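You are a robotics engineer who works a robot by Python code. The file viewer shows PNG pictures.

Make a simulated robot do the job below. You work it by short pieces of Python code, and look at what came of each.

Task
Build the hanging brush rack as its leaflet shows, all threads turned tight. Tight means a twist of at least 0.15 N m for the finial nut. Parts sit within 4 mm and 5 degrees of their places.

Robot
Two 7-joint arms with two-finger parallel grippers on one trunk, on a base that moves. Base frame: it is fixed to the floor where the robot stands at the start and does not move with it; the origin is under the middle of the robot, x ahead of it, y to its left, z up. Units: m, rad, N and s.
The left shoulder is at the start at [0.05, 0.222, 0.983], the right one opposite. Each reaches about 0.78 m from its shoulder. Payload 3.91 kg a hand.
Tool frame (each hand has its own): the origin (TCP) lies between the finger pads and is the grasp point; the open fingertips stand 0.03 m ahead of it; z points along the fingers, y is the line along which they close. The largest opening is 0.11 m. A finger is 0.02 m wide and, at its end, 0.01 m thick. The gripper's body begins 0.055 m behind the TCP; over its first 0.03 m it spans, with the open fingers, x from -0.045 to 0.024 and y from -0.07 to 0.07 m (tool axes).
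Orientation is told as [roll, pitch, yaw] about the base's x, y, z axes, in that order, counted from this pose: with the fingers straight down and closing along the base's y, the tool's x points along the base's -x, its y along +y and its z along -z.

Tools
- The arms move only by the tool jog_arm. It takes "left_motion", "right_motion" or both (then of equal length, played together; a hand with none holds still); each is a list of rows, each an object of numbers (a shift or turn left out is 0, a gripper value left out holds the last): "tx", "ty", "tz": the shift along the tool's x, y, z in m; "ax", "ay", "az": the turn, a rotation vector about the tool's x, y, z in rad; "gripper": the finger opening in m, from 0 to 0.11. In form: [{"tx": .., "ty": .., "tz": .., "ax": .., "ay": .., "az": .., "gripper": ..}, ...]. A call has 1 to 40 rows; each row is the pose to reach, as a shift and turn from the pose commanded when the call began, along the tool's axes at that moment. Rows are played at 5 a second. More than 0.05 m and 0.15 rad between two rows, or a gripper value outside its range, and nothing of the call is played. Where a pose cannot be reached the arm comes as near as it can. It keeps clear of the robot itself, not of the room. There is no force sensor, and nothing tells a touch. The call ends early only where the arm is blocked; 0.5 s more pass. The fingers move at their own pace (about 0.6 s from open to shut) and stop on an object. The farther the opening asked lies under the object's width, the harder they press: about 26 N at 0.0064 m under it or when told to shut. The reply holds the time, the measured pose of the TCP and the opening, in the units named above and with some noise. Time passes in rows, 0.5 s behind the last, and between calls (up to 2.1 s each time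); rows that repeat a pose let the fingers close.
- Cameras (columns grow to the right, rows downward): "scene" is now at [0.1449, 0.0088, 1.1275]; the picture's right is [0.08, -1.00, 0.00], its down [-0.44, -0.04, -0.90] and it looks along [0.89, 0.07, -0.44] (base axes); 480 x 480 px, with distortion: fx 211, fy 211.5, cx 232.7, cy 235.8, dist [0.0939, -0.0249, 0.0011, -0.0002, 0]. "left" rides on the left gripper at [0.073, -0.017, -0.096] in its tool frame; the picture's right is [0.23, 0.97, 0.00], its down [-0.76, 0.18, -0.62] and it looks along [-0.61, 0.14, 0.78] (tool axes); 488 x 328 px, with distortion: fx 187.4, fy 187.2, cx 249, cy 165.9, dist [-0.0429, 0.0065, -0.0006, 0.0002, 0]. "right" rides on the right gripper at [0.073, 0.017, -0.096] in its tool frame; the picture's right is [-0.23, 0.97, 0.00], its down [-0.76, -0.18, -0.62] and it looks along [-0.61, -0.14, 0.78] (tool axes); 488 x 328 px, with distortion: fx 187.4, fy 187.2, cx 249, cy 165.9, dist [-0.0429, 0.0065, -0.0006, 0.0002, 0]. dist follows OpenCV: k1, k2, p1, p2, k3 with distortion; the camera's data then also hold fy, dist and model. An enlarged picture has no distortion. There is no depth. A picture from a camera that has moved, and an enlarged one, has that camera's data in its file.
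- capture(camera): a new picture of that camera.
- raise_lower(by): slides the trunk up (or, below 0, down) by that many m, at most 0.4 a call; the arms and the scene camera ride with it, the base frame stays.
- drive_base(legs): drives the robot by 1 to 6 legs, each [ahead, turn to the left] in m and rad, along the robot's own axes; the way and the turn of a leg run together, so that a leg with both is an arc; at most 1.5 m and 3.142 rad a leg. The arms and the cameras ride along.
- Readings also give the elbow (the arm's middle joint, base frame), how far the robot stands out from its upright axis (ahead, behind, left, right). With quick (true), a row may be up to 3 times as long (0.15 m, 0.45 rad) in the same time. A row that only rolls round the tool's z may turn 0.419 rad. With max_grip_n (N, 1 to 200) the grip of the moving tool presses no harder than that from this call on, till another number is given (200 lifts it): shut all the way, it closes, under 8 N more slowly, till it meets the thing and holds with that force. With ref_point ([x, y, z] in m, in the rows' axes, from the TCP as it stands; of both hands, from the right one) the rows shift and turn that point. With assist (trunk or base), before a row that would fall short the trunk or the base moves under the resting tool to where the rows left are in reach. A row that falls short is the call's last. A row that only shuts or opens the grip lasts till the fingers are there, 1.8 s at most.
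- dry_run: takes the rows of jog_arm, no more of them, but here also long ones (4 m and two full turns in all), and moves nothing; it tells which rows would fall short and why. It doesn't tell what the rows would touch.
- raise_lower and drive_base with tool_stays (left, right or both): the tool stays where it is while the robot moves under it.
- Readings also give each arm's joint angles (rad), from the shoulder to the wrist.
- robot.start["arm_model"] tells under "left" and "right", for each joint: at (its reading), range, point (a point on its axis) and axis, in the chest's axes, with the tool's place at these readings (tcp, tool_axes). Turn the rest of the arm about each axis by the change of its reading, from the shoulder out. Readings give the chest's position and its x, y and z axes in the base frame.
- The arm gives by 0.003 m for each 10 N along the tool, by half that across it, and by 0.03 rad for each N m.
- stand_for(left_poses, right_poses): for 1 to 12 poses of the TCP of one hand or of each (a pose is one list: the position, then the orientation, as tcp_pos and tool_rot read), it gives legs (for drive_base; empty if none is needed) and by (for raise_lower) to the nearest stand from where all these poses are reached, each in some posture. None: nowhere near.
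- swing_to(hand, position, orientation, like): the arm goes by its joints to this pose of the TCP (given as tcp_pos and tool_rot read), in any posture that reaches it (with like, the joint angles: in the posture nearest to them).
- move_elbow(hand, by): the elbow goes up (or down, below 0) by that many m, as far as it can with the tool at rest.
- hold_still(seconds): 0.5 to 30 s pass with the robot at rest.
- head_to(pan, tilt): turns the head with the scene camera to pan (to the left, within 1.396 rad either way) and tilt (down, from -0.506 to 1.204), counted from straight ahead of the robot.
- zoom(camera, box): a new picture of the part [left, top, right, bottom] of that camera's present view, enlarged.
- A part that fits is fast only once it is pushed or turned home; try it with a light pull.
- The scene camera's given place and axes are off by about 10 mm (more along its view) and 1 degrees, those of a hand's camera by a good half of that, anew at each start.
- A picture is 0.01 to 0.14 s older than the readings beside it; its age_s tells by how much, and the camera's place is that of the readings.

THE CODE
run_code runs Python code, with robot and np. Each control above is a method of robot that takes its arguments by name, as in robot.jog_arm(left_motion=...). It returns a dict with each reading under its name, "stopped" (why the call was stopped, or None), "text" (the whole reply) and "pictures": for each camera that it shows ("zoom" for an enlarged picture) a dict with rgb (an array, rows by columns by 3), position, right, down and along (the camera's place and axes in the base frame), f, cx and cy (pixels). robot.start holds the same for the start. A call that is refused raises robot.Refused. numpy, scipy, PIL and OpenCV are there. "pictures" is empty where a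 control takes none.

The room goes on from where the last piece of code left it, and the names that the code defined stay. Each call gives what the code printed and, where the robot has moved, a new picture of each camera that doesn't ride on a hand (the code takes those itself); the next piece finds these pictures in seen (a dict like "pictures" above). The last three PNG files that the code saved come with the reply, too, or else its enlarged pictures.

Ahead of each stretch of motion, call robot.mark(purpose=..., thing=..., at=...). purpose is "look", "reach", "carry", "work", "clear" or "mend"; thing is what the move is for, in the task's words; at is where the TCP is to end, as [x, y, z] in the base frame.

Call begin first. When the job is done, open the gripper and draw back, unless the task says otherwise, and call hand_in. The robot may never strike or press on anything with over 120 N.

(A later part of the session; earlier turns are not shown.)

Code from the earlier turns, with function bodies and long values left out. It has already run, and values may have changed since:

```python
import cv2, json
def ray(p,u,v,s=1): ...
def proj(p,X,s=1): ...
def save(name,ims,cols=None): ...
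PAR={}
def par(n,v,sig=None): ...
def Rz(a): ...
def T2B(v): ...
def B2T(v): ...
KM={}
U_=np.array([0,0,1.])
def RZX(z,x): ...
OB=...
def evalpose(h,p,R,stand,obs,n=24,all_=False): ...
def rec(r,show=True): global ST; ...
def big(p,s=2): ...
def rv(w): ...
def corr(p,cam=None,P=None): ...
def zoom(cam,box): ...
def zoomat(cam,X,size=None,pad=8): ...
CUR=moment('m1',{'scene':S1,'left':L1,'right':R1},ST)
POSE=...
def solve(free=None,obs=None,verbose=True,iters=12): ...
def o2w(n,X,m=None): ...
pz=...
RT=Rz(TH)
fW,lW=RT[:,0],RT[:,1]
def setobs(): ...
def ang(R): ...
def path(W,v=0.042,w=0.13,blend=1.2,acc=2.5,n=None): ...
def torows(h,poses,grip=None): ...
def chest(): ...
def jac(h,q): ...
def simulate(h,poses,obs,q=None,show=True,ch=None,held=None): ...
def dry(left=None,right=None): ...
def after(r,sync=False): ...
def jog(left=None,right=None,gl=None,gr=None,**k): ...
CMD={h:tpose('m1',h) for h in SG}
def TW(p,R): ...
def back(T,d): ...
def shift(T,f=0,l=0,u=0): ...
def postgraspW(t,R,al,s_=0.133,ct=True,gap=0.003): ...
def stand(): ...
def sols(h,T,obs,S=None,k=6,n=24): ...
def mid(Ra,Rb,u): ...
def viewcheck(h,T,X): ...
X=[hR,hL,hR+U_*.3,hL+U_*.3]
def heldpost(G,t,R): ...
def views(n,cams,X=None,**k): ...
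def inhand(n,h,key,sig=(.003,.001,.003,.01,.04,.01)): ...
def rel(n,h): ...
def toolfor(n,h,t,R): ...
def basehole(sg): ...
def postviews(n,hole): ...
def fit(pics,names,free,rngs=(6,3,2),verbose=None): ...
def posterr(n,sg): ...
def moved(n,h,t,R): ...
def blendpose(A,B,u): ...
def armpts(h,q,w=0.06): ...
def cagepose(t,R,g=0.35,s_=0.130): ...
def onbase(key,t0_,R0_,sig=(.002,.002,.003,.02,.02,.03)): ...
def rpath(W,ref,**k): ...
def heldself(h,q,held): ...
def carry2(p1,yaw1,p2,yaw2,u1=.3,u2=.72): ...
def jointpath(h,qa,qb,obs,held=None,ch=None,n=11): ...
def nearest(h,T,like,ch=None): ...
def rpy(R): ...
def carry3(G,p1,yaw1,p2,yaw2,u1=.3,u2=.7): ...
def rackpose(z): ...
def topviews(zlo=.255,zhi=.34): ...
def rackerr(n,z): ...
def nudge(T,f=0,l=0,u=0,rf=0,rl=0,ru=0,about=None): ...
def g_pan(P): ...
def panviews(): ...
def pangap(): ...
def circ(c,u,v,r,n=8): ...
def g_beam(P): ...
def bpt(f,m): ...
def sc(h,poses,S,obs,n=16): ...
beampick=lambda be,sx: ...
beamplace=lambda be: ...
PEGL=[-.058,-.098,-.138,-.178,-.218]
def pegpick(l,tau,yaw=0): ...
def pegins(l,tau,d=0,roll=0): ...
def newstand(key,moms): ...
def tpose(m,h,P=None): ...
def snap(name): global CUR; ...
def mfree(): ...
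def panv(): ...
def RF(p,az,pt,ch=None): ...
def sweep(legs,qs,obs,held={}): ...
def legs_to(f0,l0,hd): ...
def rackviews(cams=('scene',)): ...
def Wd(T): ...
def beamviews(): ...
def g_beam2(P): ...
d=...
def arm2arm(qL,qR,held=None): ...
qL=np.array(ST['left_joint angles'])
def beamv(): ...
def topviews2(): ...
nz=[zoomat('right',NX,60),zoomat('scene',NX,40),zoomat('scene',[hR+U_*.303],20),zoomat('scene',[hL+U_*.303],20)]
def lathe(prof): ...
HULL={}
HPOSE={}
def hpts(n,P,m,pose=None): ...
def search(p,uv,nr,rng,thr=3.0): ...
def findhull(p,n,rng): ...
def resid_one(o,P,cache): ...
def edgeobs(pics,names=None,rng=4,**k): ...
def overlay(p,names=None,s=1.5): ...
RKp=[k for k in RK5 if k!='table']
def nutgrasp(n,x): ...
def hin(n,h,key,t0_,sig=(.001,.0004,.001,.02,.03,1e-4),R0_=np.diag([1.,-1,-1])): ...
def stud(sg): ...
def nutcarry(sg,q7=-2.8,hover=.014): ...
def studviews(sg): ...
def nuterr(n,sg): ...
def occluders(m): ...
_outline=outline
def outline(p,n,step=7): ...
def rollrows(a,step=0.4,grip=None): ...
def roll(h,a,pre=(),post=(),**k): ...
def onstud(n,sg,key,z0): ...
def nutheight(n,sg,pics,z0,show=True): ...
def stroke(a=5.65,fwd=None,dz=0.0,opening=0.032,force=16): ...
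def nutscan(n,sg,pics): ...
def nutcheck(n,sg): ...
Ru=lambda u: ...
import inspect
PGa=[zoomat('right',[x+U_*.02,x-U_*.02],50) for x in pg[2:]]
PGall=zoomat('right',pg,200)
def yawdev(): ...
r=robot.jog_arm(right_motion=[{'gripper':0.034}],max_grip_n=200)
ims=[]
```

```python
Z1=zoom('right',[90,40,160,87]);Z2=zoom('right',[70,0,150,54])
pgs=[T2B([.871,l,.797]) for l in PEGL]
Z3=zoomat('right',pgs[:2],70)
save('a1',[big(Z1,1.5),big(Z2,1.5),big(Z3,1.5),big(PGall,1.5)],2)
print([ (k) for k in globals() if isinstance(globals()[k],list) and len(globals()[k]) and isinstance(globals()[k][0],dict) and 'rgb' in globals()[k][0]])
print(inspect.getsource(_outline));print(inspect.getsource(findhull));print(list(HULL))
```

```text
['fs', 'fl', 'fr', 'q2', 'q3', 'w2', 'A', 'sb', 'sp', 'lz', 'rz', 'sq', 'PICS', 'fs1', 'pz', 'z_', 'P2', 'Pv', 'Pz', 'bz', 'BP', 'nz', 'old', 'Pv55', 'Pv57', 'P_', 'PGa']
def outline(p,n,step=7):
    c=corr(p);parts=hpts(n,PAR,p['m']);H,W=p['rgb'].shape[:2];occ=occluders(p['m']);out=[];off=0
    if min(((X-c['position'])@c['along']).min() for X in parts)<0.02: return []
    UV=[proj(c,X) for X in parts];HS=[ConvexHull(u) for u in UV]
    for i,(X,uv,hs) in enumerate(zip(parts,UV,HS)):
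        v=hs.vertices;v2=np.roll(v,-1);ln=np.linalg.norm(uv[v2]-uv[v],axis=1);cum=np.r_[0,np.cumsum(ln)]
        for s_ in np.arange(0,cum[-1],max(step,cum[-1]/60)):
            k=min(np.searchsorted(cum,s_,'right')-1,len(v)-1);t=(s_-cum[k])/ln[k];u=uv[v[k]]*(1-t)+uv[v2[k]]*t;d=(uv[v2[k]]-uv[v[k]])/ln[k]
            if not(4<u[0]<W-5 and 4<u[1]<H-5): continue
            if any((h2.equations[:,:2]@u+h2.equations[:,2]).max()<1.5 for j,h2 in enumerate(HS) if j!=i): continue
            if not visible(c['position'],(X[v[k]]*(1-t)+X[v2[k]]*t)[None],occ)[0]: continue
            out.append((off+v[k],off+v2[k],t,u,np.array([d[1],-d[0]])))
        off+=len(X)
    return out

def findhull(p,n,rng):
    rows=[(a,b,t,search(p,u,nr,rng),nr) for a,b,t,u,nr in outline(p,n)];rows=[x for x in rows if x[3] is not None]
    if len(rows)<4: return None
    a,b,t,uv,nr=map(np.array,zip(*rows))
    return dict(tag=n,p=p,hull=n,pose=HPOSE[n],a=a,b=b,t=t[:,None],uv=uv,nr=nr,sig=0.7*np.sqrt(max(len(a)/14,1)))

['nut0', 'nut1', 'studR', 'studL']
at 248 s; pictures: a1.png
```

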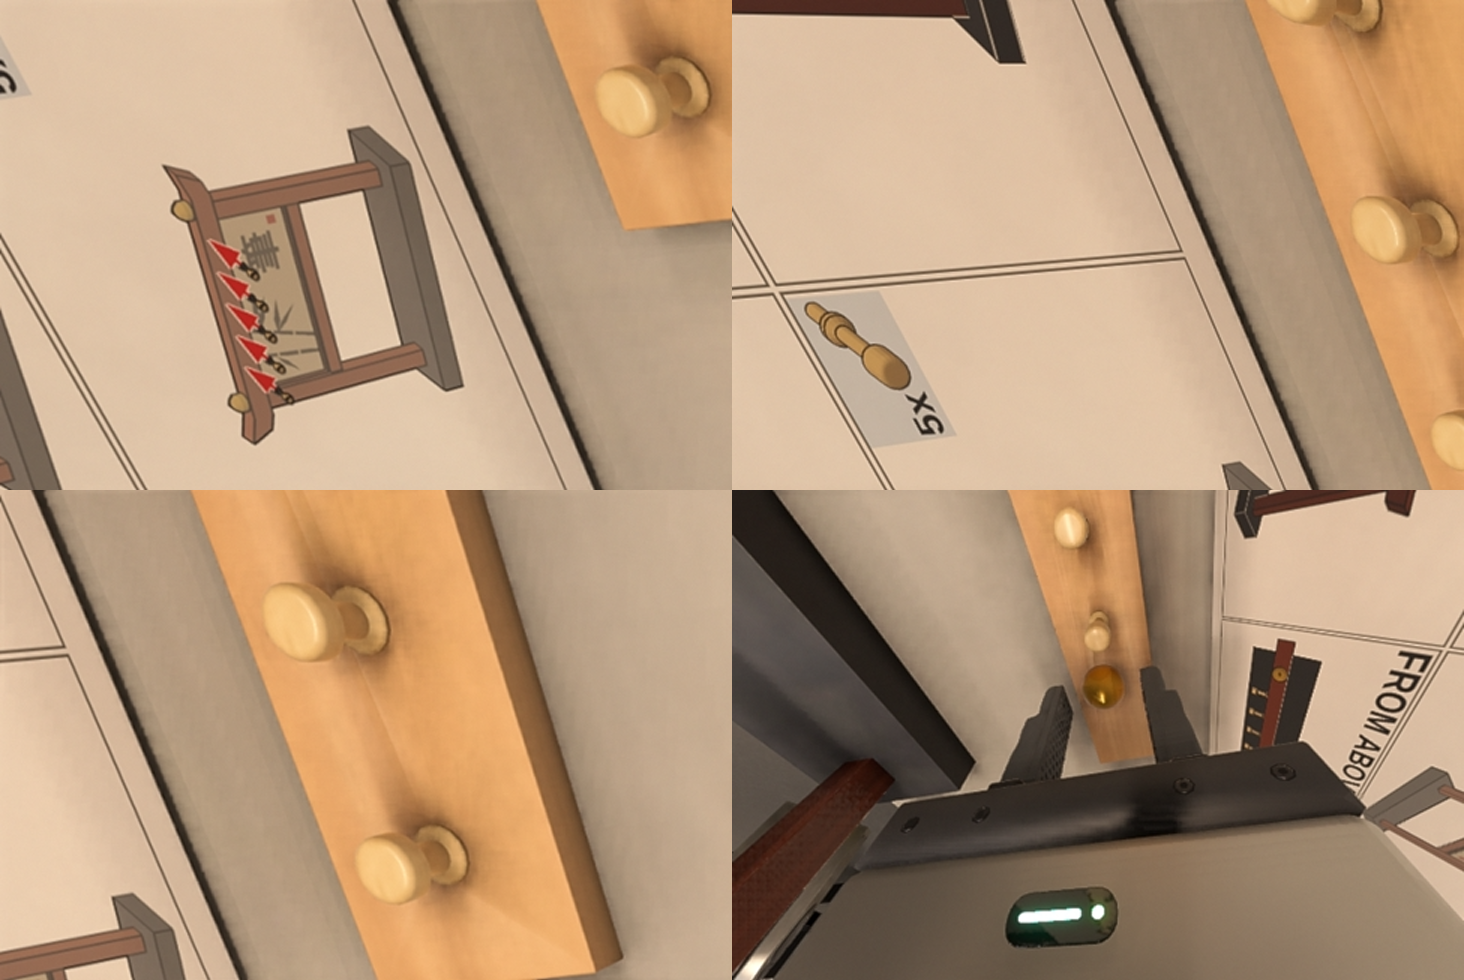

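```python
def rectify(p,c0,ex,ey,w,h,s=4000):
    u,v=np.meshgrid(np.arange(int(w*s))/s-w/2,np.arange(int(h*s))/s-h/2)
    X=c0+u[...,None]*ex+v[...,None]*ey;uv=proj(corr(p),X.reshape(-1,3)).reshape(*u.shape,2).astype(np.float32)
    return cv2.remap(p['rgb'],uv[...,0],uv[...,1],cv2.INTER_CUBIC)
c_,h_,Rl=OB['leaflet'];n_=T2B(Rl[:,0]);c0=T2B(c_)
Z4=zoom('right',[72,27,102,50])
cc=corr(Z4);d=ray(cc,[244,164]) 
d=d if np.shape(d)==(3,) else d[1]
X=cc['position']+d*((c0-cc['position'])@n_)/(d@n_)
ims=[rectify(Z4,X,-lW,-T2B(Rl[:,2]),.07,.06,7000)]+[big(p,1) for p in pz+nz[:1]]
save('a1',ims,3)
```

```text
Traceback (most recent call last):
  File "code130", line 7, in <module>
    cc=corr(Z4);d=ray(cc,[244,164])
                  ~~~^^^^^^^^^^^^^^
TypeError: ray() missing 1 required positional argument: 'v'
at 248 s; pictures: 1049_zoom.png
```

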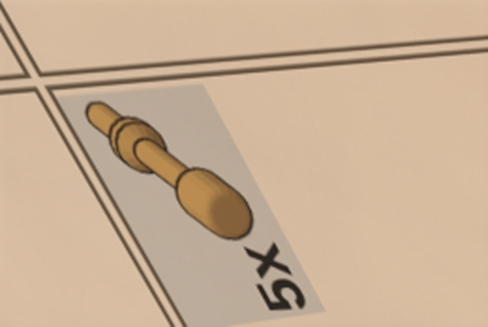

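```python
cc=corr(Z4);d=ray(cc,180,164)
d=d if np.shape(d)==(3,) else d[1]
X=cc['position']+d*((c0-cc['position'])@n_)/(d@n_)
ims=[rectify(Z4,X,-lW,-T2B(Rl[:,2]),.07,.06,7000)]+[big(p,1) for p in pz+nz[:1]]
save('a1',ims,3)
```

```text
at 248 s; pictures: a1.png
```

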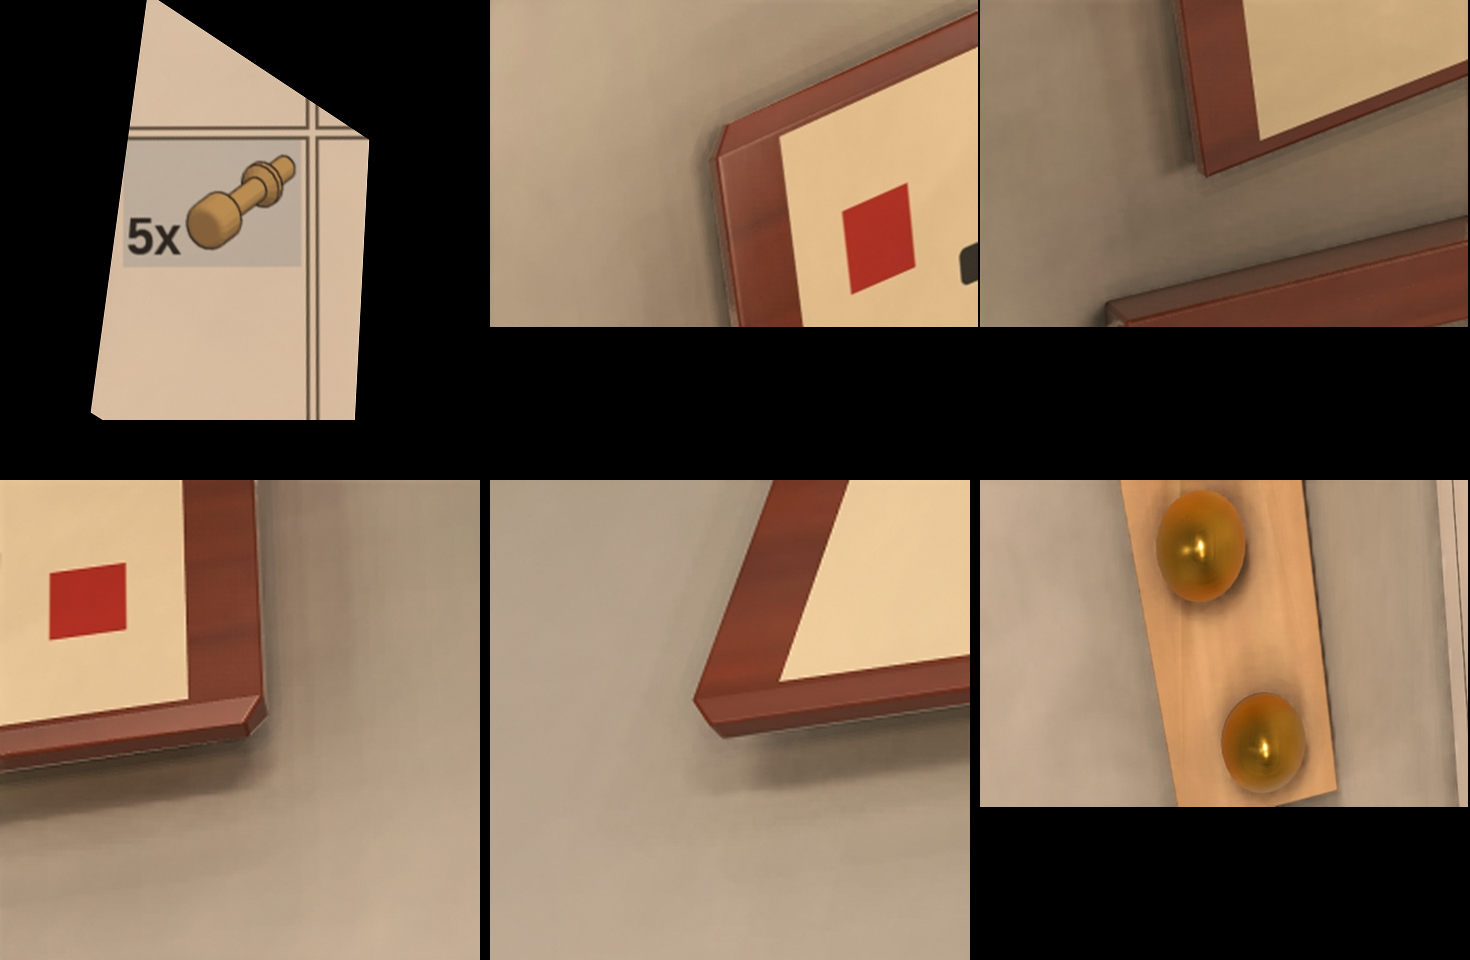

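```python
par('pegd',[.006,.021,.032,.003,.0055,.002,.003,.012],[.001,.003,.003,.001,.001,.001,.0005,.004])  # rh, head bottom, top, rn, rc, tc, rs, Ls
def pegparts(P,shank=True):
    rh,zb,zt_,rn,rc,tc,rs,Ls=P['pegd']
    out=[lathe([(rn,zb),(rh,zb+.002),(rh,zt_-.0015),(rh-.0015,zt_)]),lathe([(rn,tc),(rn,zb)]),lathe([(rc,0),(rc,tc*.6),(rn,tc*1.3)])]
    if shank: out.append(lathe([(rs,0),(rs,-Ls+.001),(rs-.001,-Ls)]))
    return out
for i,l in enumerate(PEGL):
    n='peg%d'%i;par(n,T2B([.871,l,0])[:2],.004)
    HULL[n]=lambda P:pegparts(P,False)
    HPOSE[n]=(lambda n:lambda P,m:(np.array([*P[n],P['zh'][0]]),np.eye(3)))(n)
PN=['peg%d'%i for i in range(5)]
Z5=zoomat('right',pgs[1:3],60);Z6=zoomat('right',pgs[:1],30);Z7=zoomat('right',pgs[1:2],30)
PP=PGa+[Z3,Z5,Z6,Z7]
save('a1',[overlay(p,PN,1) for p in PP],3)
```

```text
at 248 s; pictures: a1.png
```

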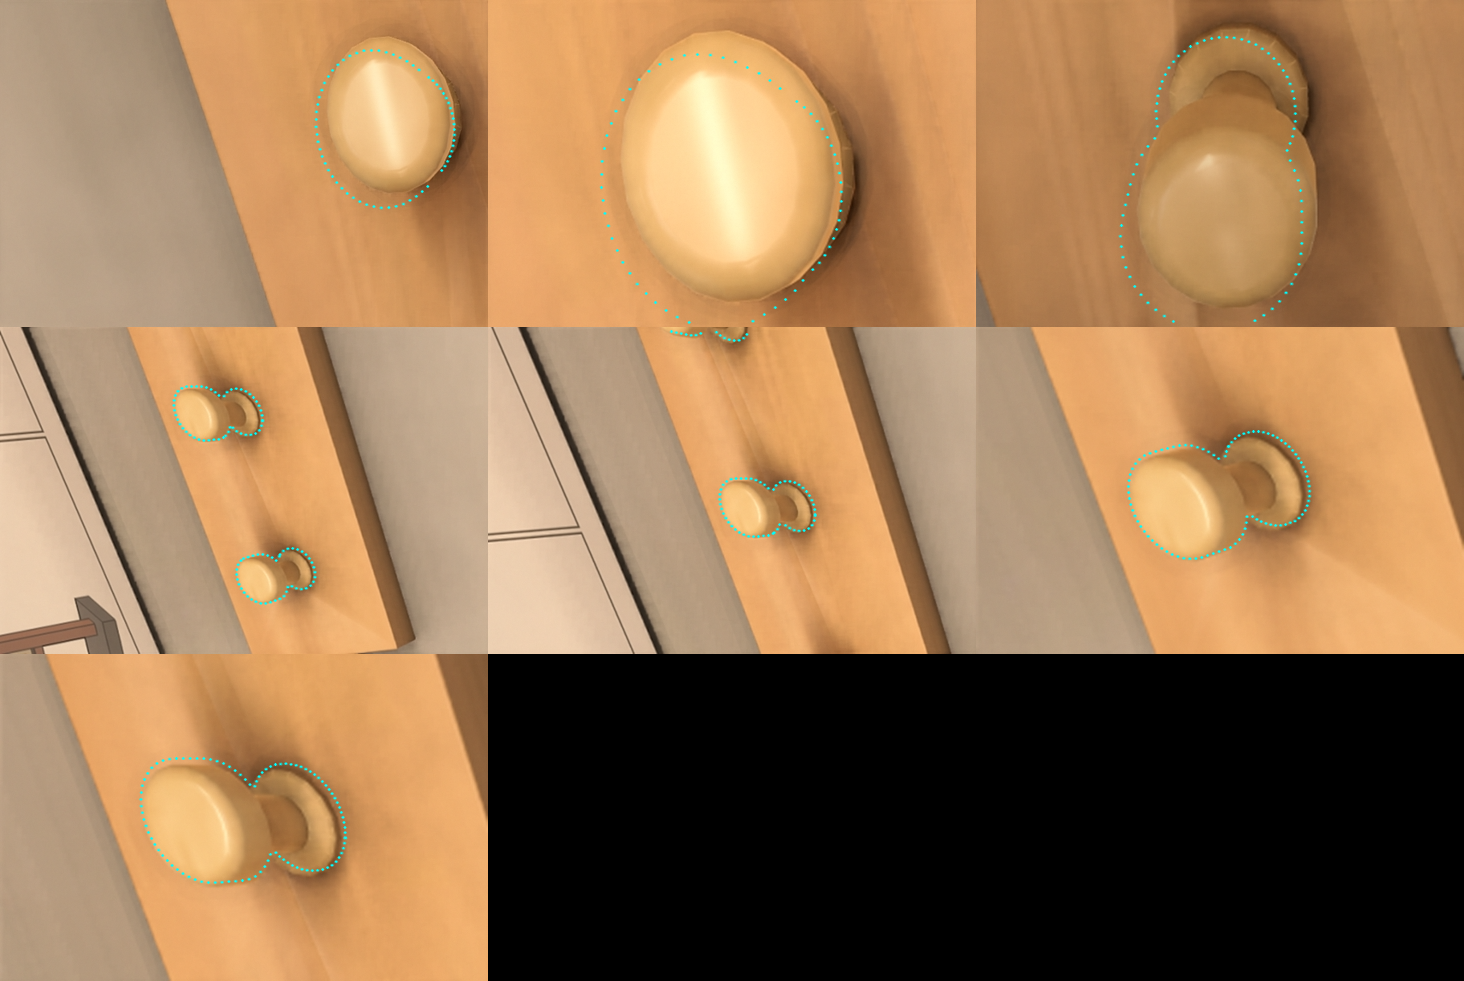

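```python
for n in PN[2:]: PAR[n]=PAR[n]+(T2B([.0007,.0008,0]))[:2]
for rg in(12,8,5,3):
    E=edgeobs(PP,PN,rg);solve(free=PN+['pegd'],obs=E,verbose=False)
print(PAR['pegd'],[B2T(np.r_[PAR[n],0])[:2].round(4) for n in PN])
save('a1',[overlay(p,PN,1) for p in PP],3)
```

```text
[0.006  0.0188 0.0288 0.003  0.0054 0.0008 0.003  0.012 ] [array([ 0.8723, -0.0575]), array([ 0.8723, -0.0976]), array([ 0.8723, -0.1378]), array([ 0.872 , -0.1771]), array([ 0.8722, -0.2174])]
at 248 s; pictures: a1.png
```

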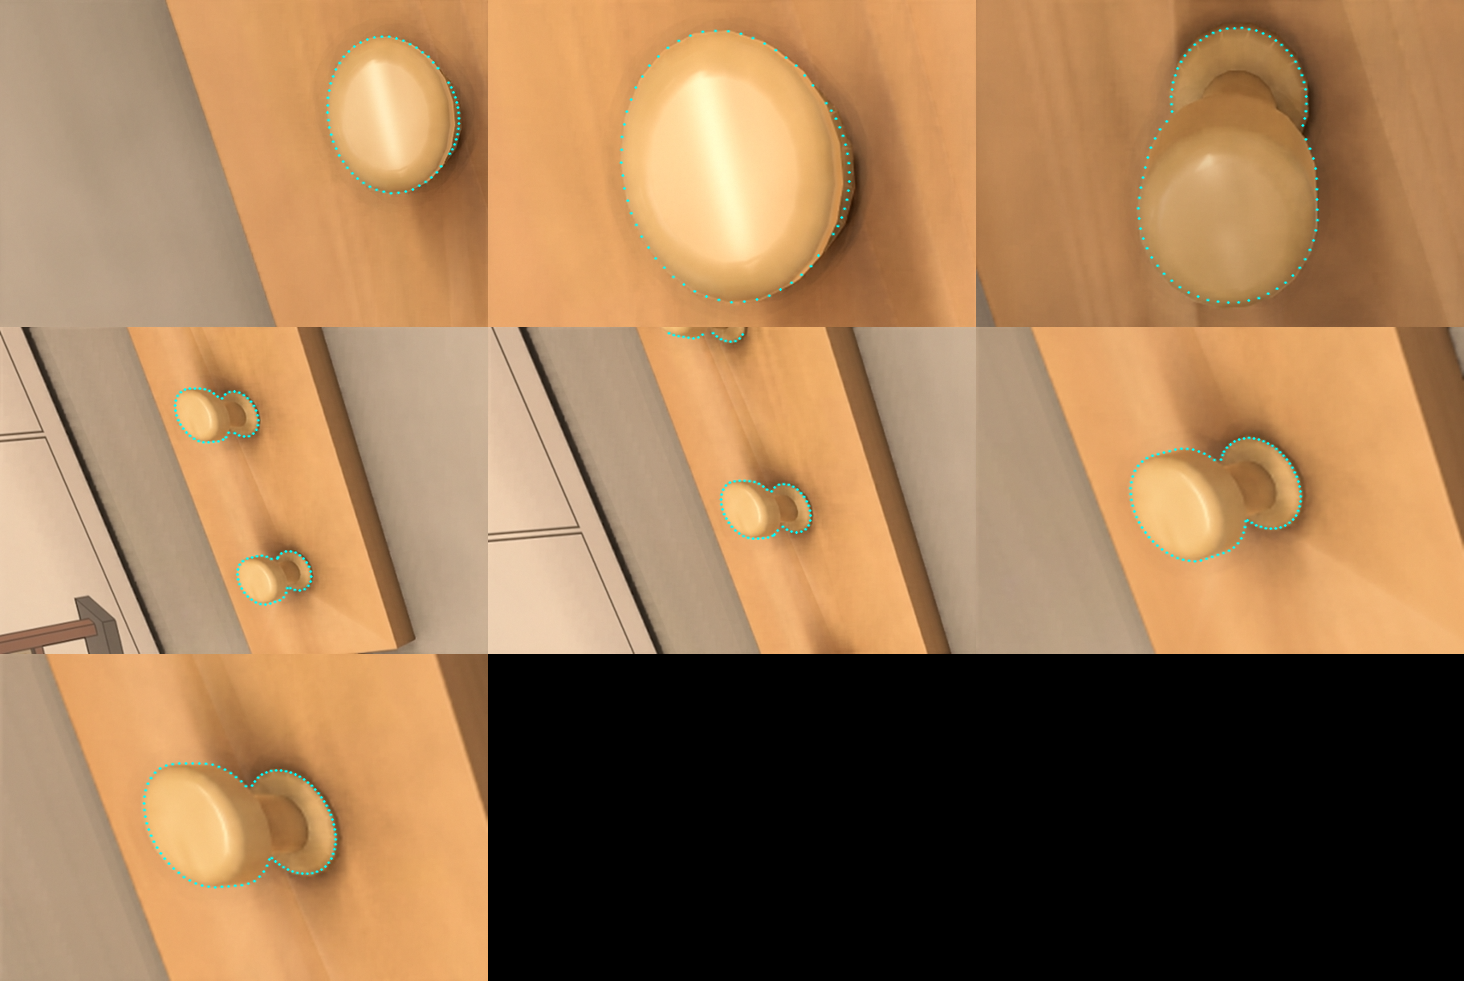

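```python
HC=.0238;GZ=.020
OB['holder']=(np.array([.872,-.175,.770]),np.array([.021,.14,.0105]),np.eye(3))
RKq=RKp+['holder']
def pk(i,tau,yaw):
    z=RT@Rz(yaw)@np.array([0,np.sin(tau),-np.cos(tau)]);return Wd((np.array([*PAR['peg%d'%i],PAR['zh'][0]+HC])-z*GZ,RZX(z,U_)))
def hole(i,m=None,P=None):
    t,R=POSE['beam'](P or PAR,m or CUR);s=np.sign(R[:,0]@fW)
    return t+R@np.array([-.0128*s,s*(2-i)*.045,.015]),R[:,0]*s
def ins(i,tau,d,roll=0):
    c,a=hole(i);up=U_-a*(a@U_);up/=np.linalg.norm(up);z=rv(a*roll)@(a*np.cos(tau)-up*np.sin(tau))
    return Wd((c-a*(HC+d)-z*GZ,RZX(z,-a)))
def at(f,l,z,R,s=1): return (T2B([f,l,z]),R,s)
def topick(C,G,first=False):
    c=B2T(C[0]);H=shift(back(G,.03),u=.004);h=B2T(H[0]);M=lambda u:mid(C[1],G[1],u)
    if first: W=[C,(*shift(C,u=.035),.6),at(.77,c[1]*.6+h[1]*.4,1.15,M(.4)),at(.83,h[1],.98,M(.8)),(*shift(H,u=.05,f=-.008),1),(*H,.6)]
    else: W=[C,(*shift(back(C,.03),f=-.004),.7),at(.66,c[1]*.85+h[1]*.15,1.175,M(.15)),at(.77,c[1]*.5+h[1]*.5,1.16,M(.45)),at(.83,h[1],.98,M(.85)),(*shift(H,u=.05,f=-.008),1),(*H,.6)]
    return path(W,w=.143)
def toins(C,I):
    c=B2T(C[0]);h=B2T(I[0]);M=lambda u:mid(C[1],I[1],u)
    W=[C,(*shift(C,u=.025),.4),at(.84,c[1],.96,M(.15)),at(.78,c[1]*.5+h[1]*.5,1.16,M(.55)),at(.66,h[1],1.19,M(.9)),(*shift(I,f=-.008,u=.06),.9),(*I,.5)]
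    return path(W,w=.143)
print([B2T(hole(i)[0]).round(4) for i in range(5)])
def seq(tau,yaw,roll=0,show=False):
    C=CMD['right'];q=None;out=[]
    for i in range(4,-1,-1):
        G=pk(i,tau,yaw);P1=topick(C,G,i==4)+[G];o=simulate('right',P1,RKq,q=q,show=show);q=o[-1][0]
        P2=toins(G,ins(i,tau,.02,roll))+[ins(i,tau,-.002,roll)];o2=simulate('right',P2,RKq,q=q,show=show);q=o2[-1][0];C=P2[-1]
        f=lambda o:(len(o),'ERR%d'%sum(x[1]>1e-3 for x in o),min((round(x[3],3),x[2],k) for k,x in enumerate(o)),o[-1][0].round(2))
        print(' ',i,*f(o),'|',*f(o2),round(min(arm2arm(qL,x[0]) for x in o+o2),3))
for tau,yaw in((.8,-.25),(1.0,-.25),(1.15,-.25)):
    print(tau,yaw);seq(tau,yaw)
```

```text
[array([ 0.6701, -0.055 ,  1.0781]), array([ 0.6701, -0.1   ,  1.0781]), array([ 0.6701, -0.145 ,  1.078 ]), array([ 0.6701, -0.19  ,  1.0779]), array([ 0.6701, -0.235 ,  1.0778])]
0.8 -0.25
  4 27 ERR0 (np.float64(0.021), 'beam', 17) [ 1.31  0.95 -2.12  1.55 -2.83  0.04  1.1 ] | 25 ERR0 (np.float64(0.003), 'self', 20) [ 2.64 -0.04 -2.18  2.39 -1.4   1.2  -0.45] 0.104
  3 23 ERR0 (np.float64(0.023), 'self', 2) [ 1.28  0.85 -2.04  1.48 -2.38  0.09  0.68] | 25 ERR0 (np.float64(0.011), 'self', 20) [ 2.6  -0.12 -2.19  2.22 -1.37  1.2  -0.54] 0.151
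  2 23 ERR0 (np.float64(0.025), 'beam', 11) [ 1.3   0.73 -2.07  1.4  -2.38  0.1   0.76] | 25 ERR0 (np.float64(0.022), 'self', 20) [ 2.54 -0.2  -2.19  2.04 -1.33  1.22 -0.63] 0.107
  1 23 ERR0 (np.float64(0.025), 'beam', 11) [ 1.33  0.59 -2.12  1.28 -2.33  0.09  0.81] | 25 ERR0 (np.float64(0.028), 'self', 21) [ 2.46 -0.27 -2.19  1.84 -1.32  1.27 -0.72] 0.063
  0 23 ERR0 (np.float64(0.025), 'beam', 11) [ 1.37  0.44 -2.22  1.15 -2.21  0.05  0.82] | 25 ERR0 (np.float64(0.027), 'self', 20) [ 2.35 -0.33 -2.18  1.63 -1.34  1.35 -0.81] 0.022
1.0 -0.25
  4 27 ERR0 (np.float64(-0.003), 'beam', 16) [ 0.82  1.02 -1.54  1.5  -2.86 -0.07  0.85] | 25 ERR0 (np.float64(0.027), 'self', 20) [ 2.59  0.16 -2.18  2.37 -1.35  1.17 -0.64] 0.104
  3 23 ERR0 (np.float64(0.03), 'beam', 11) [ 0.89  0.92 -1.59  1.45 -2.61 -0.02  0.64] | 25 ERR0 (np.float64(0.036), 'self', 20) [ 2.57  0.03 -2.2   2.2  -1.28  1.13 -0.72] 0.153
  2 23 ERR0 (np.float64(0.03), 'beam', 11) [ 0.94  0.81 -1.61  1.37 -2.69  0.01  0.75] | 25 ERR0 (np.float64(0.038), 'beam', 9) [ 2.51 -0.06 -2.19  2.02 -1.25  1.16 -0.79] 0.11
  1 23 ERR0 (np.float64(0.03), 'beam', 11) [ 0.99  0.69 -1.65  1.27 -2.7   0.03  0.8 ] | 25 ERR0 (np.float64(0.038), 'beam', 9) [ 2.43 -0.14 -2.18  1.82 -1.23  1.2  -0.87] 0.068
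  0 23 ERR0 (np.float64(0.03), 'beam', 11) [ 1.04  0.56 -1.7   1.15 -2.67  0.03  0.83] | 25 ERR0 (np.float64(0.038), 'beam', 9) [ 2.33 -0.22 -2.16  1.61 -1.23  1.28 -0.95] 0.031
1.15 -0.25
  4 27 ERR0 (np.float64(-0.017), 'beam', 16) [ 0.54  0.98 -1.22  1.43 -2.86 -0.21  0.7 ] | 25 ERR0 (np.float64(0.034), 'holder', 0) [ 2.59  0.26 -2.22  2.34 -1.25  1.1  -0.81] 0.104
  3 23 ERR0 (np.float64(0.026), 'holder', 22) [ 0.74  0.9  -1.45  1.38 -2.38 -0.19  0.32] | 25 ERR0 (np.float64(0.03), 'holder', 0) [ 2.53  0.15 -2.2   2.17 -1.21  1.11 -0.86] 0.157
  2 23 ERR0 (np.float64(0.026), 'holder', 22) [ 0.72  0.79 -1.35  1.31 -2.65 -0.12  0.55] | 25 ERR0 (np.float64(0.03), 'holder', 0) [ 2.46  0.06 -2.17  1.99 -1.19  1.14 -0.91] 0.114
  1 23 ERR0 (np.float64(0.026), 'holder', 22) [ 0.77  0.67 -1.37  1.22 -2.73 -0.09  0.63] | 25 ERR18 (np.float64(-0.033), 'self', 16) [ 2.97 -0.4  -2.57  1.91 -2.86 -0.71  1.2 ] 0.069
  0 23 ERR13 (np.float64(-0.033), 'self', 0) [ 0.82  0.55 -1.39  1.1  -2.82 -0.08  0.74] | 25 ERR18 (np.float64(-0.033), 'self', 16) [ 2.97 -0.4  -2.57  1.79 -2.86 -0.78  1.23] 0.062
at 248 s; pictures: none, as the robot has not moved
```

```python
for tau in(.9,1.15,1.3):
  for i in(4,0):
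    print('pick',tau,i);_=sols('right',pk(i,tau,-.25),RKq,k=5,n=40)
```

```text
pick 0.9 4
   0.99 0.04 [ 1.29  0.96 -2.15  1.53 -1.53 -0.14 -0.21]
   0.99 0.04 [ 0.53  0.97 -1.05  1.53 -1.71  0.3  -0.48]
   0.99 0.04 [ 0.71  1.01 -1.32  1.53  1.5  -0.19  2.71]
   0.99 0.04 [ 0.2   0.73 -0.45  1.53  1.25 -0.63  2.5 ]
   0.99 0.04 [ 0.2   0.73 -0.45  1.53 -1.9   0.63 -0.65]
pick 0.9 0
   0.98 0.039 [ 1.29  0.49 -2.11  1.16 -0.65 -0.06 -0.86]
   0.98 0.039 [ 1.29  0.49 -2.11  1.16  2.49  0.06  2.28]
   0.98 0.039 [ 1.36  0.44 -2.27  1.16 -1.1  -0.13 -0.27]
   0.98 0.039 [ 0.73  0.49 -1.03  1.16 -2.04  0.46 -0.28]
   0.98 0.039 [ 1.2   0.53 -1.93  1.16  0.72 -0.07 -2.36]
pick 1.15 4
   0.73 0.029 [ 0.04  0.33  0.07  1.43  1.39 -0.83  1.88]
   0.73 0.029 [ 0.04  0.33  0.07  1.43 -1.76  0.83 -1.26]
   0.73 0.029 [ 0.08  0.64 -0.31  1.43  1.74 -0.52  1.89]
   0.73 0.029 [ 0.08  0.64 -0.31  1.43 -1.41  0.52 -1.25]
   0.73 0.029 [ 0.05  0.23  0.19  1.43  1.29 -0.93  1.85]
pick 1.15 0
   0.64 0.025 [ 0.91  0.56 -1.58  1.1  -2.1  -0.13  0.14]
   0.64 0.025 [ 0.73  0.53 -1.21  1.1   2.39 -0.1   1.68]
   0.64 0.025 [ 0.73  0.53 -1.21  1.1  -0.76  0.1  -1.46]
   0.64 0.025 [ 0.65  0.5  -1.03  1.1   1.92 -0.17  2.02]
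   0.64 0.025 [ 0.65  0.5  -1.03  1.1  -1.22  0.17 -1.12]
pick 1.3 4
   0.39 0.016 [ 0.03  0.34  0.06  1.33 -1.44  0.79 -1.55]
   0.39 0.016 [ 0.03  0.43 -0.07  1.33  1.85 -0.69  1.57]
   0.39 0.016 [ 0.03  0.43 -0.07  1.33 -1.3   0.69 -1.58]
   0.39 0.016 [ 0.03  0.34  0.06  1.33  1.7  -0.79  1.59]
   0.39 0.016 [ 1.16  0.85 -2.3   1.33 -1.7  -0.79  0.  ]
pick 1.3 0
   0.21 0.009 [ 1.17  0.42 -2.28  1.   -1.46 -0.65  0.02]
   0.21 0.009 [ 1.1   0.46 -2.11  1.   -1.59 -0.57  0.02]
   0.21 0.009 [ 1.23  0.37 -2.44  1.   -1.34 -0.73  0.04]
   0.21 0.009 [ 0.95  0.52 -1.76  1.   -1.92 -0.42  0.07]
   0.21 0.009 [ 0.78  0.52 -1.4   1.   -2.42 -0.3   0.32]
at 248 s; pictures: none, as the robot has not moved
```

```python
def ikfrom(h,T,q):
    return simulate(h,[T]*3,[],q=q,show=False)[-1][0]
def viaR(h,q,pT):
    c,Rch=chest();pc=Rch.T@(T2B(pT)-c);q=q.copy()
    for it in range(40):
        p,R,J=jac(h,q);e=pc-p
        if np.abs(e).max()<1e-3: break
        e*=min(1,.04/np.abs(e).max());J4=J[:3,:4];q[:4]+=J4.T@np.linalg.solve(J4@J4.T+1e-5*np.eye(3),e)
    return Rch@R
QP=np.array([1.3,.75,-2.25,1.3,-1.5,-.5,-.1]);QI=np.array([2.5,.1,-2.2,2.0,-1.2,1.12,-.9])
def vias(G,I,qP=None,qI=None):
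    qP=ikfrom('right',G,QP) if qP is None else qP;qI=ikfrom('right',I,QI) if qI is None else qI
    g=B2T(G[0]);h=B2T(I[0]);V=[((.845,g[1]-.012,.97),.18),((.785,g[1]*.5+h[1]*.5-.01,1.155),.55),((.665,h[1],1.185),.92)]
    return [(T2B(p),viaR('right',qP*(1-u)+qI*u,np.array(p))) for p,u in V]
def toins(C,I,q=None):
    return path([C,(*shift(C,u=.025),.4)]+vias(C,I,qP=q)+[(*shift(I,f=-.006,u=.055),.9),(*I,.5)],w=.143)
def topick(C,G,q=None,first=False):
    H=shift(back(G,.028),u=.003)
    if first:
        V=vias(G,C,qI=q);W=[C,(*shift(C,u=.035),.6)]+V[1::-1]
    else: W=[C,(*shift(back(C,.028),f=-.003),.6)]+vias(G,C,qI=q)[::-1]
    return path(W+[(*shift(H,u=.045,f=-.006),1),(*H,.6)],w=.143)
def seq(tau,yaw,roll=0,show=False,order=(4,3,2,1,0)):
    C=CMD['right'];q=np.array(ST['right_joint angles']);out=[]
    for i,j in zip(range(4,-1,-1),order):
        G=pk(i,tau,yaw);P1=topick(C,G,q,i==4)+[G];o=simulate('right',P1,RKq,q=q,show=show);q=o[-1][0]
        P2=toins(G,ins(j,tau,.02,roll),q)+[ins(j,tau,-.002,roll)];o2=simulate('right',P2,RKq,q=q,show=show);q=o2[-1][0];C=P2[-1]
        f=lambda o:(len(o),'ERR%d'%sum(x[1]>1e-3 for x in o),min((round(float(x[3]),3),x[2],k) for k,x in enumerate(o)),o[-1][0].round(2))
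        print(' ',i,*f(o),'|',*f(o2),round(min(arm2arm(qL,x[0]) for x in o+o2),3))
for tau,yaw in((1.1,-.25),(1.2,-.25)):
    print(tau,yaw);seq(tau,yaw)
```

```text
1.1 -0.25
  4 29 ERR0 (0.034, 'holder', 28) [ 0.62  1.   -1.31  1.46 -2.86 -0.16  0.74] | 30 ERR0 (0.026, 'beam', 8) [ 2.23  0.42 -1.91  2.35 -1.46  1.51 -0.67] 0.104
  3 26 ERR0 (0.031, 'holder', 25) [ 0.8   0.91 -1.51  1.41 -2.31 -0.14  0.28] | 29 ERR0 (0.033, 'beam', 9) [ 2.13  0.32 -1.85  2.18 -1.49  1.57 -0.71] 0.156
  2 25 ERR0 (0.031, 'holder', 24) [ 0.83  0.8  -1.5   1.34 -2.29 -0.09  0.27] | 28 ERR0 (0.035, 'beam', 9) [ 2.12  0.2  -1.87  2.   -1.48  1.54 -0.78] 0.113
  1 25 ERR0 (0.031, 'holder', 24) [ 0.86  0.69 -1.5   1.24 -2.3  -0.06  0.29] | 27 ERR0 (0.035, 'holder', 0) [ 2.13  0.07 -1.91  1.81 -1.44  1.5  -0.86] 0.072
  0 24 ERR0 (0.031, 'holder', 23) [ 0.91  0.56 -1.54  1.12 -2.31 -0.05  0.33] | 26 ERR0 (0.036, 'beam', 9) [ 2.15 -0.07 -1.98  1.59 -1.37  1.44 -0.96] 0.037
1.2 -0.25
  4 30 ERR0 (0.025, 'holder', 29) [ 0.48  0.95 -1.14  1.4  -2.86 -0.27  0.66] | 29 ERR0 (0.026, 'beam', 8) [ 2.28  0.46 -1.95  2.32 -1.39  1.42 -0.77] 0.104
  3 27 ERR0 (0.02, 'holder', 26) [ 0.74  0.89 -1.48  1.35 -2.29 -0.28  0.23] | 28 ERR0 (0.025, 'holder', 0) [ 2.27  0.32 -1.98  2.16 -1.36  1.37 -0.82] 0.159
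  2 26 ERR0 (0.02, 'holder', 25) [ 0.76  0.78 -1.45  1.28 -2.31 -0.22  0.24] | 28 ERR0 (0.024, 'holder', 0) [ 2.23  0.2  -1.98  1.98 -1.34  1.37 -0.87] 0.116
  1 25 ERR0 (0.02, 'holder', 24) [ 0.79  0.67 -1.44  1.19 -2.32 -0.18  0.26] | 27 ERR0 (0.024, 'holder', 0) [ 2.21  0.08 -1.99  1.79 -1.3   1.36 -0.95] 0.077
  0 25 ERR0 (0.02, 'holder', 24) [ 0.84  0.55 -1.47  1.07 -2.33 -0.17  0.29] | 27 ERR0 (0.024, 'holder', 0) [ 2.2  -0.06 -2.04  1.57 -1.23  1.33 -1.05] 0.036
at 248 s; pictures: none, as the robot has not moved
```

```python
TAU,YAW=1.1,-.25
def report(o,P):
    Q=np.array([x[0] for x in o]);dq=np.abs(np.diff(Q,axis=0)).max(1)
    for k,(x,T) in enumerate(zip(o,P)):
        sv=np.linalg.svd(jac('right',x[0])[2]*np.array([3,3,3,1,1,1])[:,None])[1][-1]
        print(k,B2T(T[0]).round(3),x[0].round(2),x[2],round(float(x[3]),3),'sv',round(float(sv),2),'ERR' if x[1]>1e-3 else '')
q=np.array(ST['right_joint angles']);G=pk(4,TAU,YAW);P1=topick(CMD['right'],G,q,True)
o=simulate('right',P1+[G],RKq,show=False);report(o,P1+[G])
P2=toins(G,ins(4,TAU,.02),o[-1][0]);o2=simulate('right',P2,RKq,q=o[-1][0],show=False);report(o2,P2)
```

```text
0 [ 0.682 -0.013  1.132] [ 2.2  -0.12 -2.24  1.09 -0.66  1.34  2.96] beam 0.068 sv 0.27 
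1 [ 0.684 -0.015  1.142] [ 2.22 -0.1  -2.23  1.1  -0.66  1.35  2.94] self 0.078 sv 0.27 
2 [ 0.688 -0.02   1.155] [ 2.25 -0.07 -2.22  1.15 -0.68  1.32  2.9 ] self 0.079 sv 0.28 
3 [ 0.696 -0.029  1.16 ] [ 2.29 -0.01 -2.21  1.25 -0.73  1.25  2.84] self 0.083 sv 0.3 
4 [ 0.705 -0.039  1.161] [ 2.33  0.07 -2.21  1.37 -0.8   1.15  2.78] beam 0.086 sv 0.32 
5 [ 0.714 -0.05   1.161] [ 2.36  0.15 -2.21  1.49 -0.87  1.05  2.71] beam 0.079 sv 0.34 
6 [ 0.724 -0.062  1.16 ] [ 2.38  0.24 -2.22  1.6  -0.95  0.95  2.63] beam 0.073 sv 0.34 
7 [ 0.733 -0.073  1.159] [ 2.39  0.33 -2.23  1.69 -1.03  0.86  2.55] beam 0.066 sv 0.33 
8 [ 0.743 -0.084  1.158] [ 2.4   0.42 -2.25  1.77 -1.11  0.78  2.45] beam 0.062 sv 0.31 
9 [ 0.752 -0.096  1.158] [ 2.39  0.51 -2.25  1.84 -1.17  0.7   2.33] beam 0.059 sv 0.28 
10 [ 0.762 -0.107  1.157] [ 2.37  0.62 -2.25  1.89 -1.22  0.64  2.19] beam 0.055 sv 0.26 
11 [ 0.772 -0.119  1.154] [ 2.34  0.72 -2.24  1.92 -1.26  0.59  2.02] beam 0.055 sv 0.23 
12 [ 0.781 -0.132  1.146] [ 2.3   0.82 -2.24  1.96 -1.29  0.54  1.85] beam 0.059 sv 0.21 
13 [ 0.791 -0.148  1.129] [ 2.27  0.91 -2.27  2.   -1.37  0.47  1.72] beam 0.067 sv 0.18 
14 [ 0.801 -0.166  1.103] [ 2.24  0.98 -2.34  2.05 -1.55  0.37  1.66] beam 0.059 sv 0.13 
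15 [ 0.812 -0.185  1.073] [ 2.18  1.07 -2.39  2.08 -1.84  0.28  1.7 ] beam 0.059 sv 0.1 
16 [ 0.822 -0.204  1.042] [ 2.02  1.17 -2.34  2.09 -2.17  0.21  1.74] beam 0.058 sv 0.1 
17 [ 0.831 -0.222  1.011] [ 1.78  1.27 -2.19  2.06 -2.47  0.15  1.76] beam 0.067 sv 0.1 
18 [ 0.839 -0.237  0.984] [ 1.43  1.32 -1.92  2.01 -2.73  0.07  1.77] beam 0.072 sv 0.09 
19 [ 0.845 -0.246  0.961] [ 1.1   1.33 -1.63  1.95 -2.82  0.02  1.64] postR 0.076 sv 0.09 
20 [ 0.848 -0.251  0.941] [ 0.92  1.31 -1.48  1.9  -2.84 -0.01  1.47] postR 0.079 sv 0.09 
21 [ 0.85  -0.254  0.924] [ 0.83  1.28 -1.42  1.86 -2.85 -0.03  1.31] postR 0.081 sv 0.1 
22 [ 0.852 -0.256  0.907] [ 0.77  1.26 -1.37  1.81 -2.86 -0.05  1.14] postR 0.084 sv 0.11 
23 [ 0.854 -0.258  0.889] [ 0.7   1.22 -1.34  1.76 -2.86 -0.07  0.99] leaflet 0.077 sv 0.13 
24 [ 0.857 -0.259  0.869] [ 0.65  1.18 -1.3   1.7  -2.86 -0.09  0.87] leaflet 0.067 sv 0.14 
25 [ 0.86  -0.26   0.848] [ 0.6   1.14 -1.27  1.63 -2.86 -0.13  0.79] leaflet 0.056 sv 0.16 
26 [ 0.861 -0.26   0.834] [ 0.57  1.1  -1.26  1.58 -2.86 -0.15  0.76] leaflet 0.049 sv 0.17 
27 [ 0.862 -0.26   0.829] [ 0.57  1.09 -1.26  1.56 -2.86 -0.16  0.75] leaflet 0.047 sv 0.18 
28 [ 0.868 -0.236  0.814] [ 0.62  1.   -1.31  1.46 -2.86 -0.16  0.74] holder 0.034 sv 0.2 
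0 [ 0.868 -0.236  0.818] [ 0.63  1.01 -1.31  1.48 -2.86 -0.15  0.75] leaflet 0.037 sv 0.19 
1 [ 0.867 -0.237  0.832] [ 0.64  1.04 -1.31  1.53 -2.86 -0.13  0.75] leaflet 0.043 sv 0.18 
2 [ 0.864 -0.238  0.857] [ 0.68  1.1  -1.32  1.62 -2.86 -0.08  0.76] leaflet 0.056 sv 0.16 
3 [ 0.859 -0.241  0.89 ] [ 0.73  1.18 -1.34  1.74 -2.86 -0.03  0.76] leaflet 0.074 sv 0.14 
4 [ 0.852 -0.244  0.928] [ 0.83  1.26 -1.39  1.87 -2.85  0.02  0.76] postR 0.078 sv 0.11 
5 [ 0.843 -0.246  0.968] [ 1.03  1.34 -1.53  1.99 -2.82  0.07  0.74] postR 0.069 sv 0.08 
6 [ 0.832 -0.247  1.007] [ 1.34  1.4  -1.77  2.1  -2.68  0.13  0.61] beam 0.053 sv 0.07 
7 [ 0.82  -0.247  1.046] [ 1.64  1.44 -1.97  2.2  -2.43  0.2   0.37] beam 0.039 sv 0.08 
8 [ 0.808 -0.247  1.084] [ 1.81  1.48 -2.01  2.28 -2.22  0.31  0.15] beam 0.026 sv 0.1 
9 [ 0.795 -0.246  1.117] [ 1.91  1.5  -1.97  2.34 -2.07  0.43  0.01] beam 0.027 sv 0.13 
10 [ 0.783 -0.245  1.141] [ 1.98  1.49 -1.92  2.38 -1.96  0.54 -0.09] beam 0.03 sv 0.17 
11 [ 0.771 -0.245  1.155] [ 2.04  1.46 -1.88  2.41 -1.89  0.66 -0.17] beam 0.029 sv 0.2 
12 [ 0.759 -0.244  1.161] [ 2.08  1.42 -1.85  2.43 -1.85  0.78 -0.24] beam 0.03 sv 0.23 
13 [ 0.747 -0.243  1.164] [ 2.13  1.36 -1.83  2.44 -1.81  0.89 -0.29] beam 0.034 sv 0.26 
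14 [ 0.735 -0.242  1.167] [ 2.17  1.29 -1.82  2.45 -1.78  0.99 -0.34] beam 0.04 sv 0.29 
15 [ 0.724 -0.241  1.17 ] [ 2.21  1.21 -1.8   2.46 -1.74  1.09 -0.37] beam 0.048 sv 0.31 
16 [ 0.712 -0.24   1.173] [ 2.25  1.13 -1.79  2.46 -1.7   1.18 -0.41] beam 0.056 sv 0.33 
17 [ 0.7   -0.239  1.176] [ 2.28  1.03 -1.78  2.46 -1.67  1.26 -0.44] beam 0.065 sv 0.35 
18 [ 0.688 -0.238  1.179] [ 2.32  0.94 -1.77  2.46 -1.62  1.34 -0.47] beam 0.073 sv 0.37 
19 [ 0.676 -0.237  1.18 ] [ 2.35  0.84 -1.76  2.45 -1.58  1.4  -0.5 ] self 0.076 sv 0.39 
20 [ 0.664 -0.236  1.179] [ 2.37  0.74 -1.76  2.43 -1.52  1.46 -0.54] self 0.06 sv 0.41 
21 [ 0.651 -0.236  1.175] [ 2.38  0.66 -1.75  2.41 -1.45  1.5  -0.58] self 0.047 sv 0.42 
22 [ 0.639 -0.236  1.167] [ 2.37  0.57 -1.75  2.38 -1.39  1.53 -0.62] self 0.039 sv 0.44 
23 [ 0.627 -0.236  1.157] [ 2.35  0.49 -1.75  2.35 -1.33  1.56 -0.65] self 0.034 sv 0.46 
24 [ 0.619 -0.236  1.145] [ 2.33  0.43 -1.77  2.34 -1.31  1.57 -0.66] self 0.034 sv 0.47 
25 [ 0.616 -0.236  1.129] [ 2.3   0.39 -1.79  2.34 -1.33  1.56 -0.65] self 0.04 sv 0.46 
26 [ 0.616 -0.236  1.111] [ 2.26  0.37 -1.83  2.35 -1.37  1.54 -0.63] self 0.049 sv 0.45 
27 [ 0.617 -0.236  1.099] [ 2.24  0.35 -1.86  2.36 -1.41  1.52 -0.6 ] self 0.055 sv 0.45 
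28 [ 0.618 -0.236  1.095] [ 2.23  0.35 -1.87  2.36 -1.42  1.51 -0.6 ] self 0.058 sv 0.44
at 248 s; pictures: none, as the robot has not moved
```

```python
import time
def svmin(q): return np.linalg.svd(jac('right',q)[2]*np.array([3,3,3,1,1,1])[:,None])[1][-1]
def summ(o):
    Q=np.array([x[0] for x in o]);rng=KM['right']['rng']
    return dict(n=len(o),err=int(sum(x[1]>1e-3 for x in o)),cl=min((round(float(x[3]),3),x[2],k) for k,x in enumerate(o)),sv=round(float(min(svmin(q) for q in Q)),2),dq=round(float(np.abs(np.diff(Q,axis=0)).max()),2),jm=round(float(np.minimum(Q-rng[:,0],rng[:,1]-Q).min()),2),L=round(float(np.abs(np.diff(Q,axis=0)).sum()),1))
def toins(C,I,q=None):
    return path([C,(*shift(C,u=.025),.4)]+vias(C,I,qP=q,qI=ikfrom('right',I,QI))+[(*shift(I,f=-.006,u=.055),.9),(*I,.5)],w=.143)
t0=time.time()
for tau in(.9,1.0,1.1):
  for i in(4,0):
    G=pk(i,tau,YAW);I=ins(i,tau,.02)
    res=[r for r in evalpose('right',B2T(G[0]),RT.T@G[1],stand(),RKq,60,True) if r[3][5]>0.3 and r[3][4]<0 and r[1]>.015 and r[3][3]>0]
    res.sort(key=lambda r:r[3][5])
    for r in res[::max(1,len(res)//3)]:
        P=toins(G,I,r[3]);o=simulate('right',P,RKq,q=r[3],show=False)
        print(tau,i,r[3].round(2),o[-1][0].round(2),summ(o))
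print(time.time()-t0)
```

```text
0.9 4 [ 0.53  0.97 -1.05  1.53 -1.71  0.3  -0.48] [ 1.9   0.26 -1.66  2.39 -1.61  1.97 -0.42] {'n': 28, 'err': 0, 'cl': (0.016, 'self', 22), 'sv': 0.11, 'dq': 0.16, 'jm': 0.0, 'L': 8.0}
0.9 4 [ 0.12  0.57 -0.21  1.53 -2.    0.8  -0.75] [ 1.9   0.26 -1.66  2.39 -1.61  1.97 -0.42] {'n': 26, 'err': 0, 'cl': (0.016, 'self', 21), 'sv': 0.27, 'dq': 0.2, 'jm': 0.0, 'L': 8.0}
0.9 4 [ 0.15  0.07  0.32  1.53 -2.35  1.22 -1.09] [ 1.9   0.26 -1.66  2.39 -1.61  1.97 -0.42] {'n': 25, 'err': 0, 'cl': (0.016, 'self', 20), 'sv': 0.35, 'dq': 0.26, 'jm': 0.0, 'L': 8.8}
0.9 4 [ 0.44 -0.33  0.91  1.53 -2.79  1.5  -1.53] [ 1.91  0.26 -1.66  2.39 -1.61  1.96 -0.42] {'n': 27, 'err': 0, 'cl': (0.002, 'beam', 8), 'sv': 0.33, 'dq': 0.33, 'jm': 0.0, 'L': 10.8}
0.9 0 [ 0.87  0.54 -1.32  1.16 -1.97  0.32 -0.12] [ 1.88 -0.13 -1.73  1.63 -1.75  1.84 -0.81] {'n': 25, 'err': 0, 'cl': (0.039, 'beam', 9), 'sv': 0.11, 'dq': 0.12, 'jm': 0.13, 'L': 6.4}
0.9 0 [ 0.7   0.47 -0.97  1.16 -2.06  0.48 -0.31] [ 1.79 -0.11 -1.65  1.63 -1.85  1.94 -0.83] {'n': 25, 'err': 0, 'cl': (0.041, 'beam', 9), 'sv': 0.16, 'dq': 0.12, 'jm': 0.03, 'L': 6.4}
0.9 0 [ 0.57  0.36 -0.65  1.16 -2.17  0.63 -0.48] [ 1.76 -0.11 -1.63  1.63 -1.88  1.97 -0.84] {'n': 25, 'err': 0, 'cl': (0.039, 'postR', 0), 'sv': 0.21, 'dq': 0.12, 'jm': 0.0, 'L': 6.5}
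0.9 0 [ 0.48  0.21 -0.36  1.16 -2.31  0.77 -0.65] [ 1.75 -0.11 -1.62  1.63 -1.88  1.97 -0.84] {'n': 25, 'err': 0, 'cl': (0.017, 'postR', 0), 'sv': 0.26, 'dq': 0.13, 'jm': 0.0, 'L': 6.7}
1.0 4 [ 0.3   0.88 -0.75  1.5  -1.53  0.34 -0.82] [ 1.83  0.33 -1.57  2.38 -1.6   1.97 -0.49] {'n': 27, 'err': 0, 'cl': (0.025, 'self', 22), 'sv': 0.12, 'dq': 0.16, 'jm': 0.0, 'L': 8.2}
1.0 4 [ 0.07  0.43 -0.04  1.5  -1.94  0.83 -0.97] [ 1.83  0.33 -1.57  2.38 -1.6   1.97 -0.49] {'n': 26, 'err': 0, 'cl': (0.025, 'self', 21), 'sv': 0.28, 'dq': 0.2, 'jm': 0.0, 'L': 7.9}
1.0 4 [ 0.18 -0.04  0.49  1.5  -2.32  1.26 -1.28] [ 1.84  0.33 -1.58  2.38 -1.6   1.97 -0.49] {'n': 25, 'err': 0, 'cl': (0.024, 'self', 20), 'sv': 0.35, 'dq': 0.27, 'jm': 0.0, 'L': 8.9}
1.0 0 [ 0.66  0.48 -0.97  1.15 -1.92  0.35 -0.45] [ 1.76 -0.07 -1.6   1.62 -1.81  1.91 -0.87] {'n': 25, 'err': 0, 'cl': (0.039, 'leaflet', 0), 'sv': 0.12, 'dq': 0.13, 'jm': 0.06, 'L': 6.5}
1.0 0 [ 0.57  0.41 -0.75  1.15 -2.    0.46 -0.56] [ 1.73 -0.07 -1.57  1.62 -1.85  1.95 -0.88] {'n': 24, 'err': 0, 'cl': (0.039, 'leaflet', 0), 'sv': 0.16, 'dq': 0.13, 'jm': 0.02, 'L': 6.4}
1.0 0 [ 0.5   0.32 -0.55  1.15 -2.08  0.56 -0.67] [ 1.71 -0.07 -1.55  1.62 -1.87  1.96 -0.89] {'n': 25, 'err': 0, 'cl': (0.034, 'postR', 0), 'sv': 0.19, 'dq': 0.12, 'jm': 0.01, 'L': 6.5}
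1.0 0 [ 0.45  0.22 -0.36  1.15 -2.17  0.66 -0.77] [ 1.71 -0.07 -1.55  1.62 -1.87  1.97 -0.89] {'n': 25, 'err': 0, 'cl': (0.023, 'postR', 0), 'sv': 0.22, 'dq': 0.12, 'jm': 0.0, 'L': 6.5}
1.1 4 [ 0.21  0.82 -0.62  1.46 -1.24  0.34 -1.2 ] [ 1.76  0.4  -1.49  2.36 -1.59  1.97 -0.57] {'n': 26, 'err': 0, 'cl': (0.037, 'leaflet', 0), 'sv': 0.14, 'dq': 0.16, 'jm': 0.01, 'L': 8.4}
1.1 4 [ 0.05  0.37  0.03  1.46 -1.82  0.83 -1.16] [ 1.76  0.4  -1.49  2.36 -1.59  1.97 -0.57] {'n': 25, 'err': 0, 'cl': (0.036, 'self', 20), 'sv': 0.27, 'dq': 0.19, 'jm': 0.0, 'L': 7.9}
1.1 4 [ 0.19 -0.09  0.58  1.46 -2.24  1.27 -1.41] [ 1.76  0.4  -1.49  2.36 -1.59  1.97 -0.57] {'n': 25, 'err': 0, 'cl': (0.033, 'self', 2), 'sv': 0.36, 'dq': 0.26, 'jm': 0.0, 'L': 8.8}
1.1 0 [ 0.54  0.41 -0.75  1.12 -1.75  0.35 -0.82] [ 1.7  -0.04 -1.52  1.61 -1.81  1.92 -0.92] {'n': 24, 'err': 0, 'cl': (0.035, 'holder', 0), 'sv': 0.11, 'dq': 0.14, 'jm': 0.05, 'L': 6.4}
1.1 0 [ 0.47  0.33 -0.55  1.12 -1.86  0.46 -0.88] [ 1.67 -0.04 -1.49  1.61 -1.84  1.95 -0.92] {'n': 25, 'err': 0, 'cl': (0.035, 'postR', 0), 'sv': 0.15, 'dq': 0.12, 'jm': 0.02, 'L': 6.4}
1.1 0 [ 0.42  0.23 -0.36  1.12 -1.97  0.57 -0.96] [ 1.66 -0.04 -1.48  1.61 -1.86  1.97 -0.93] {'n': 25, 'err': 0, 'cl': (0.024, 'postR', 0), 'sv': 0.18, 'dq': 0.12, 'jm': 0.0, 'L': 6.4}
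5.5722291469573975
at 248 s; pictures: none, as the robot has not moved
```

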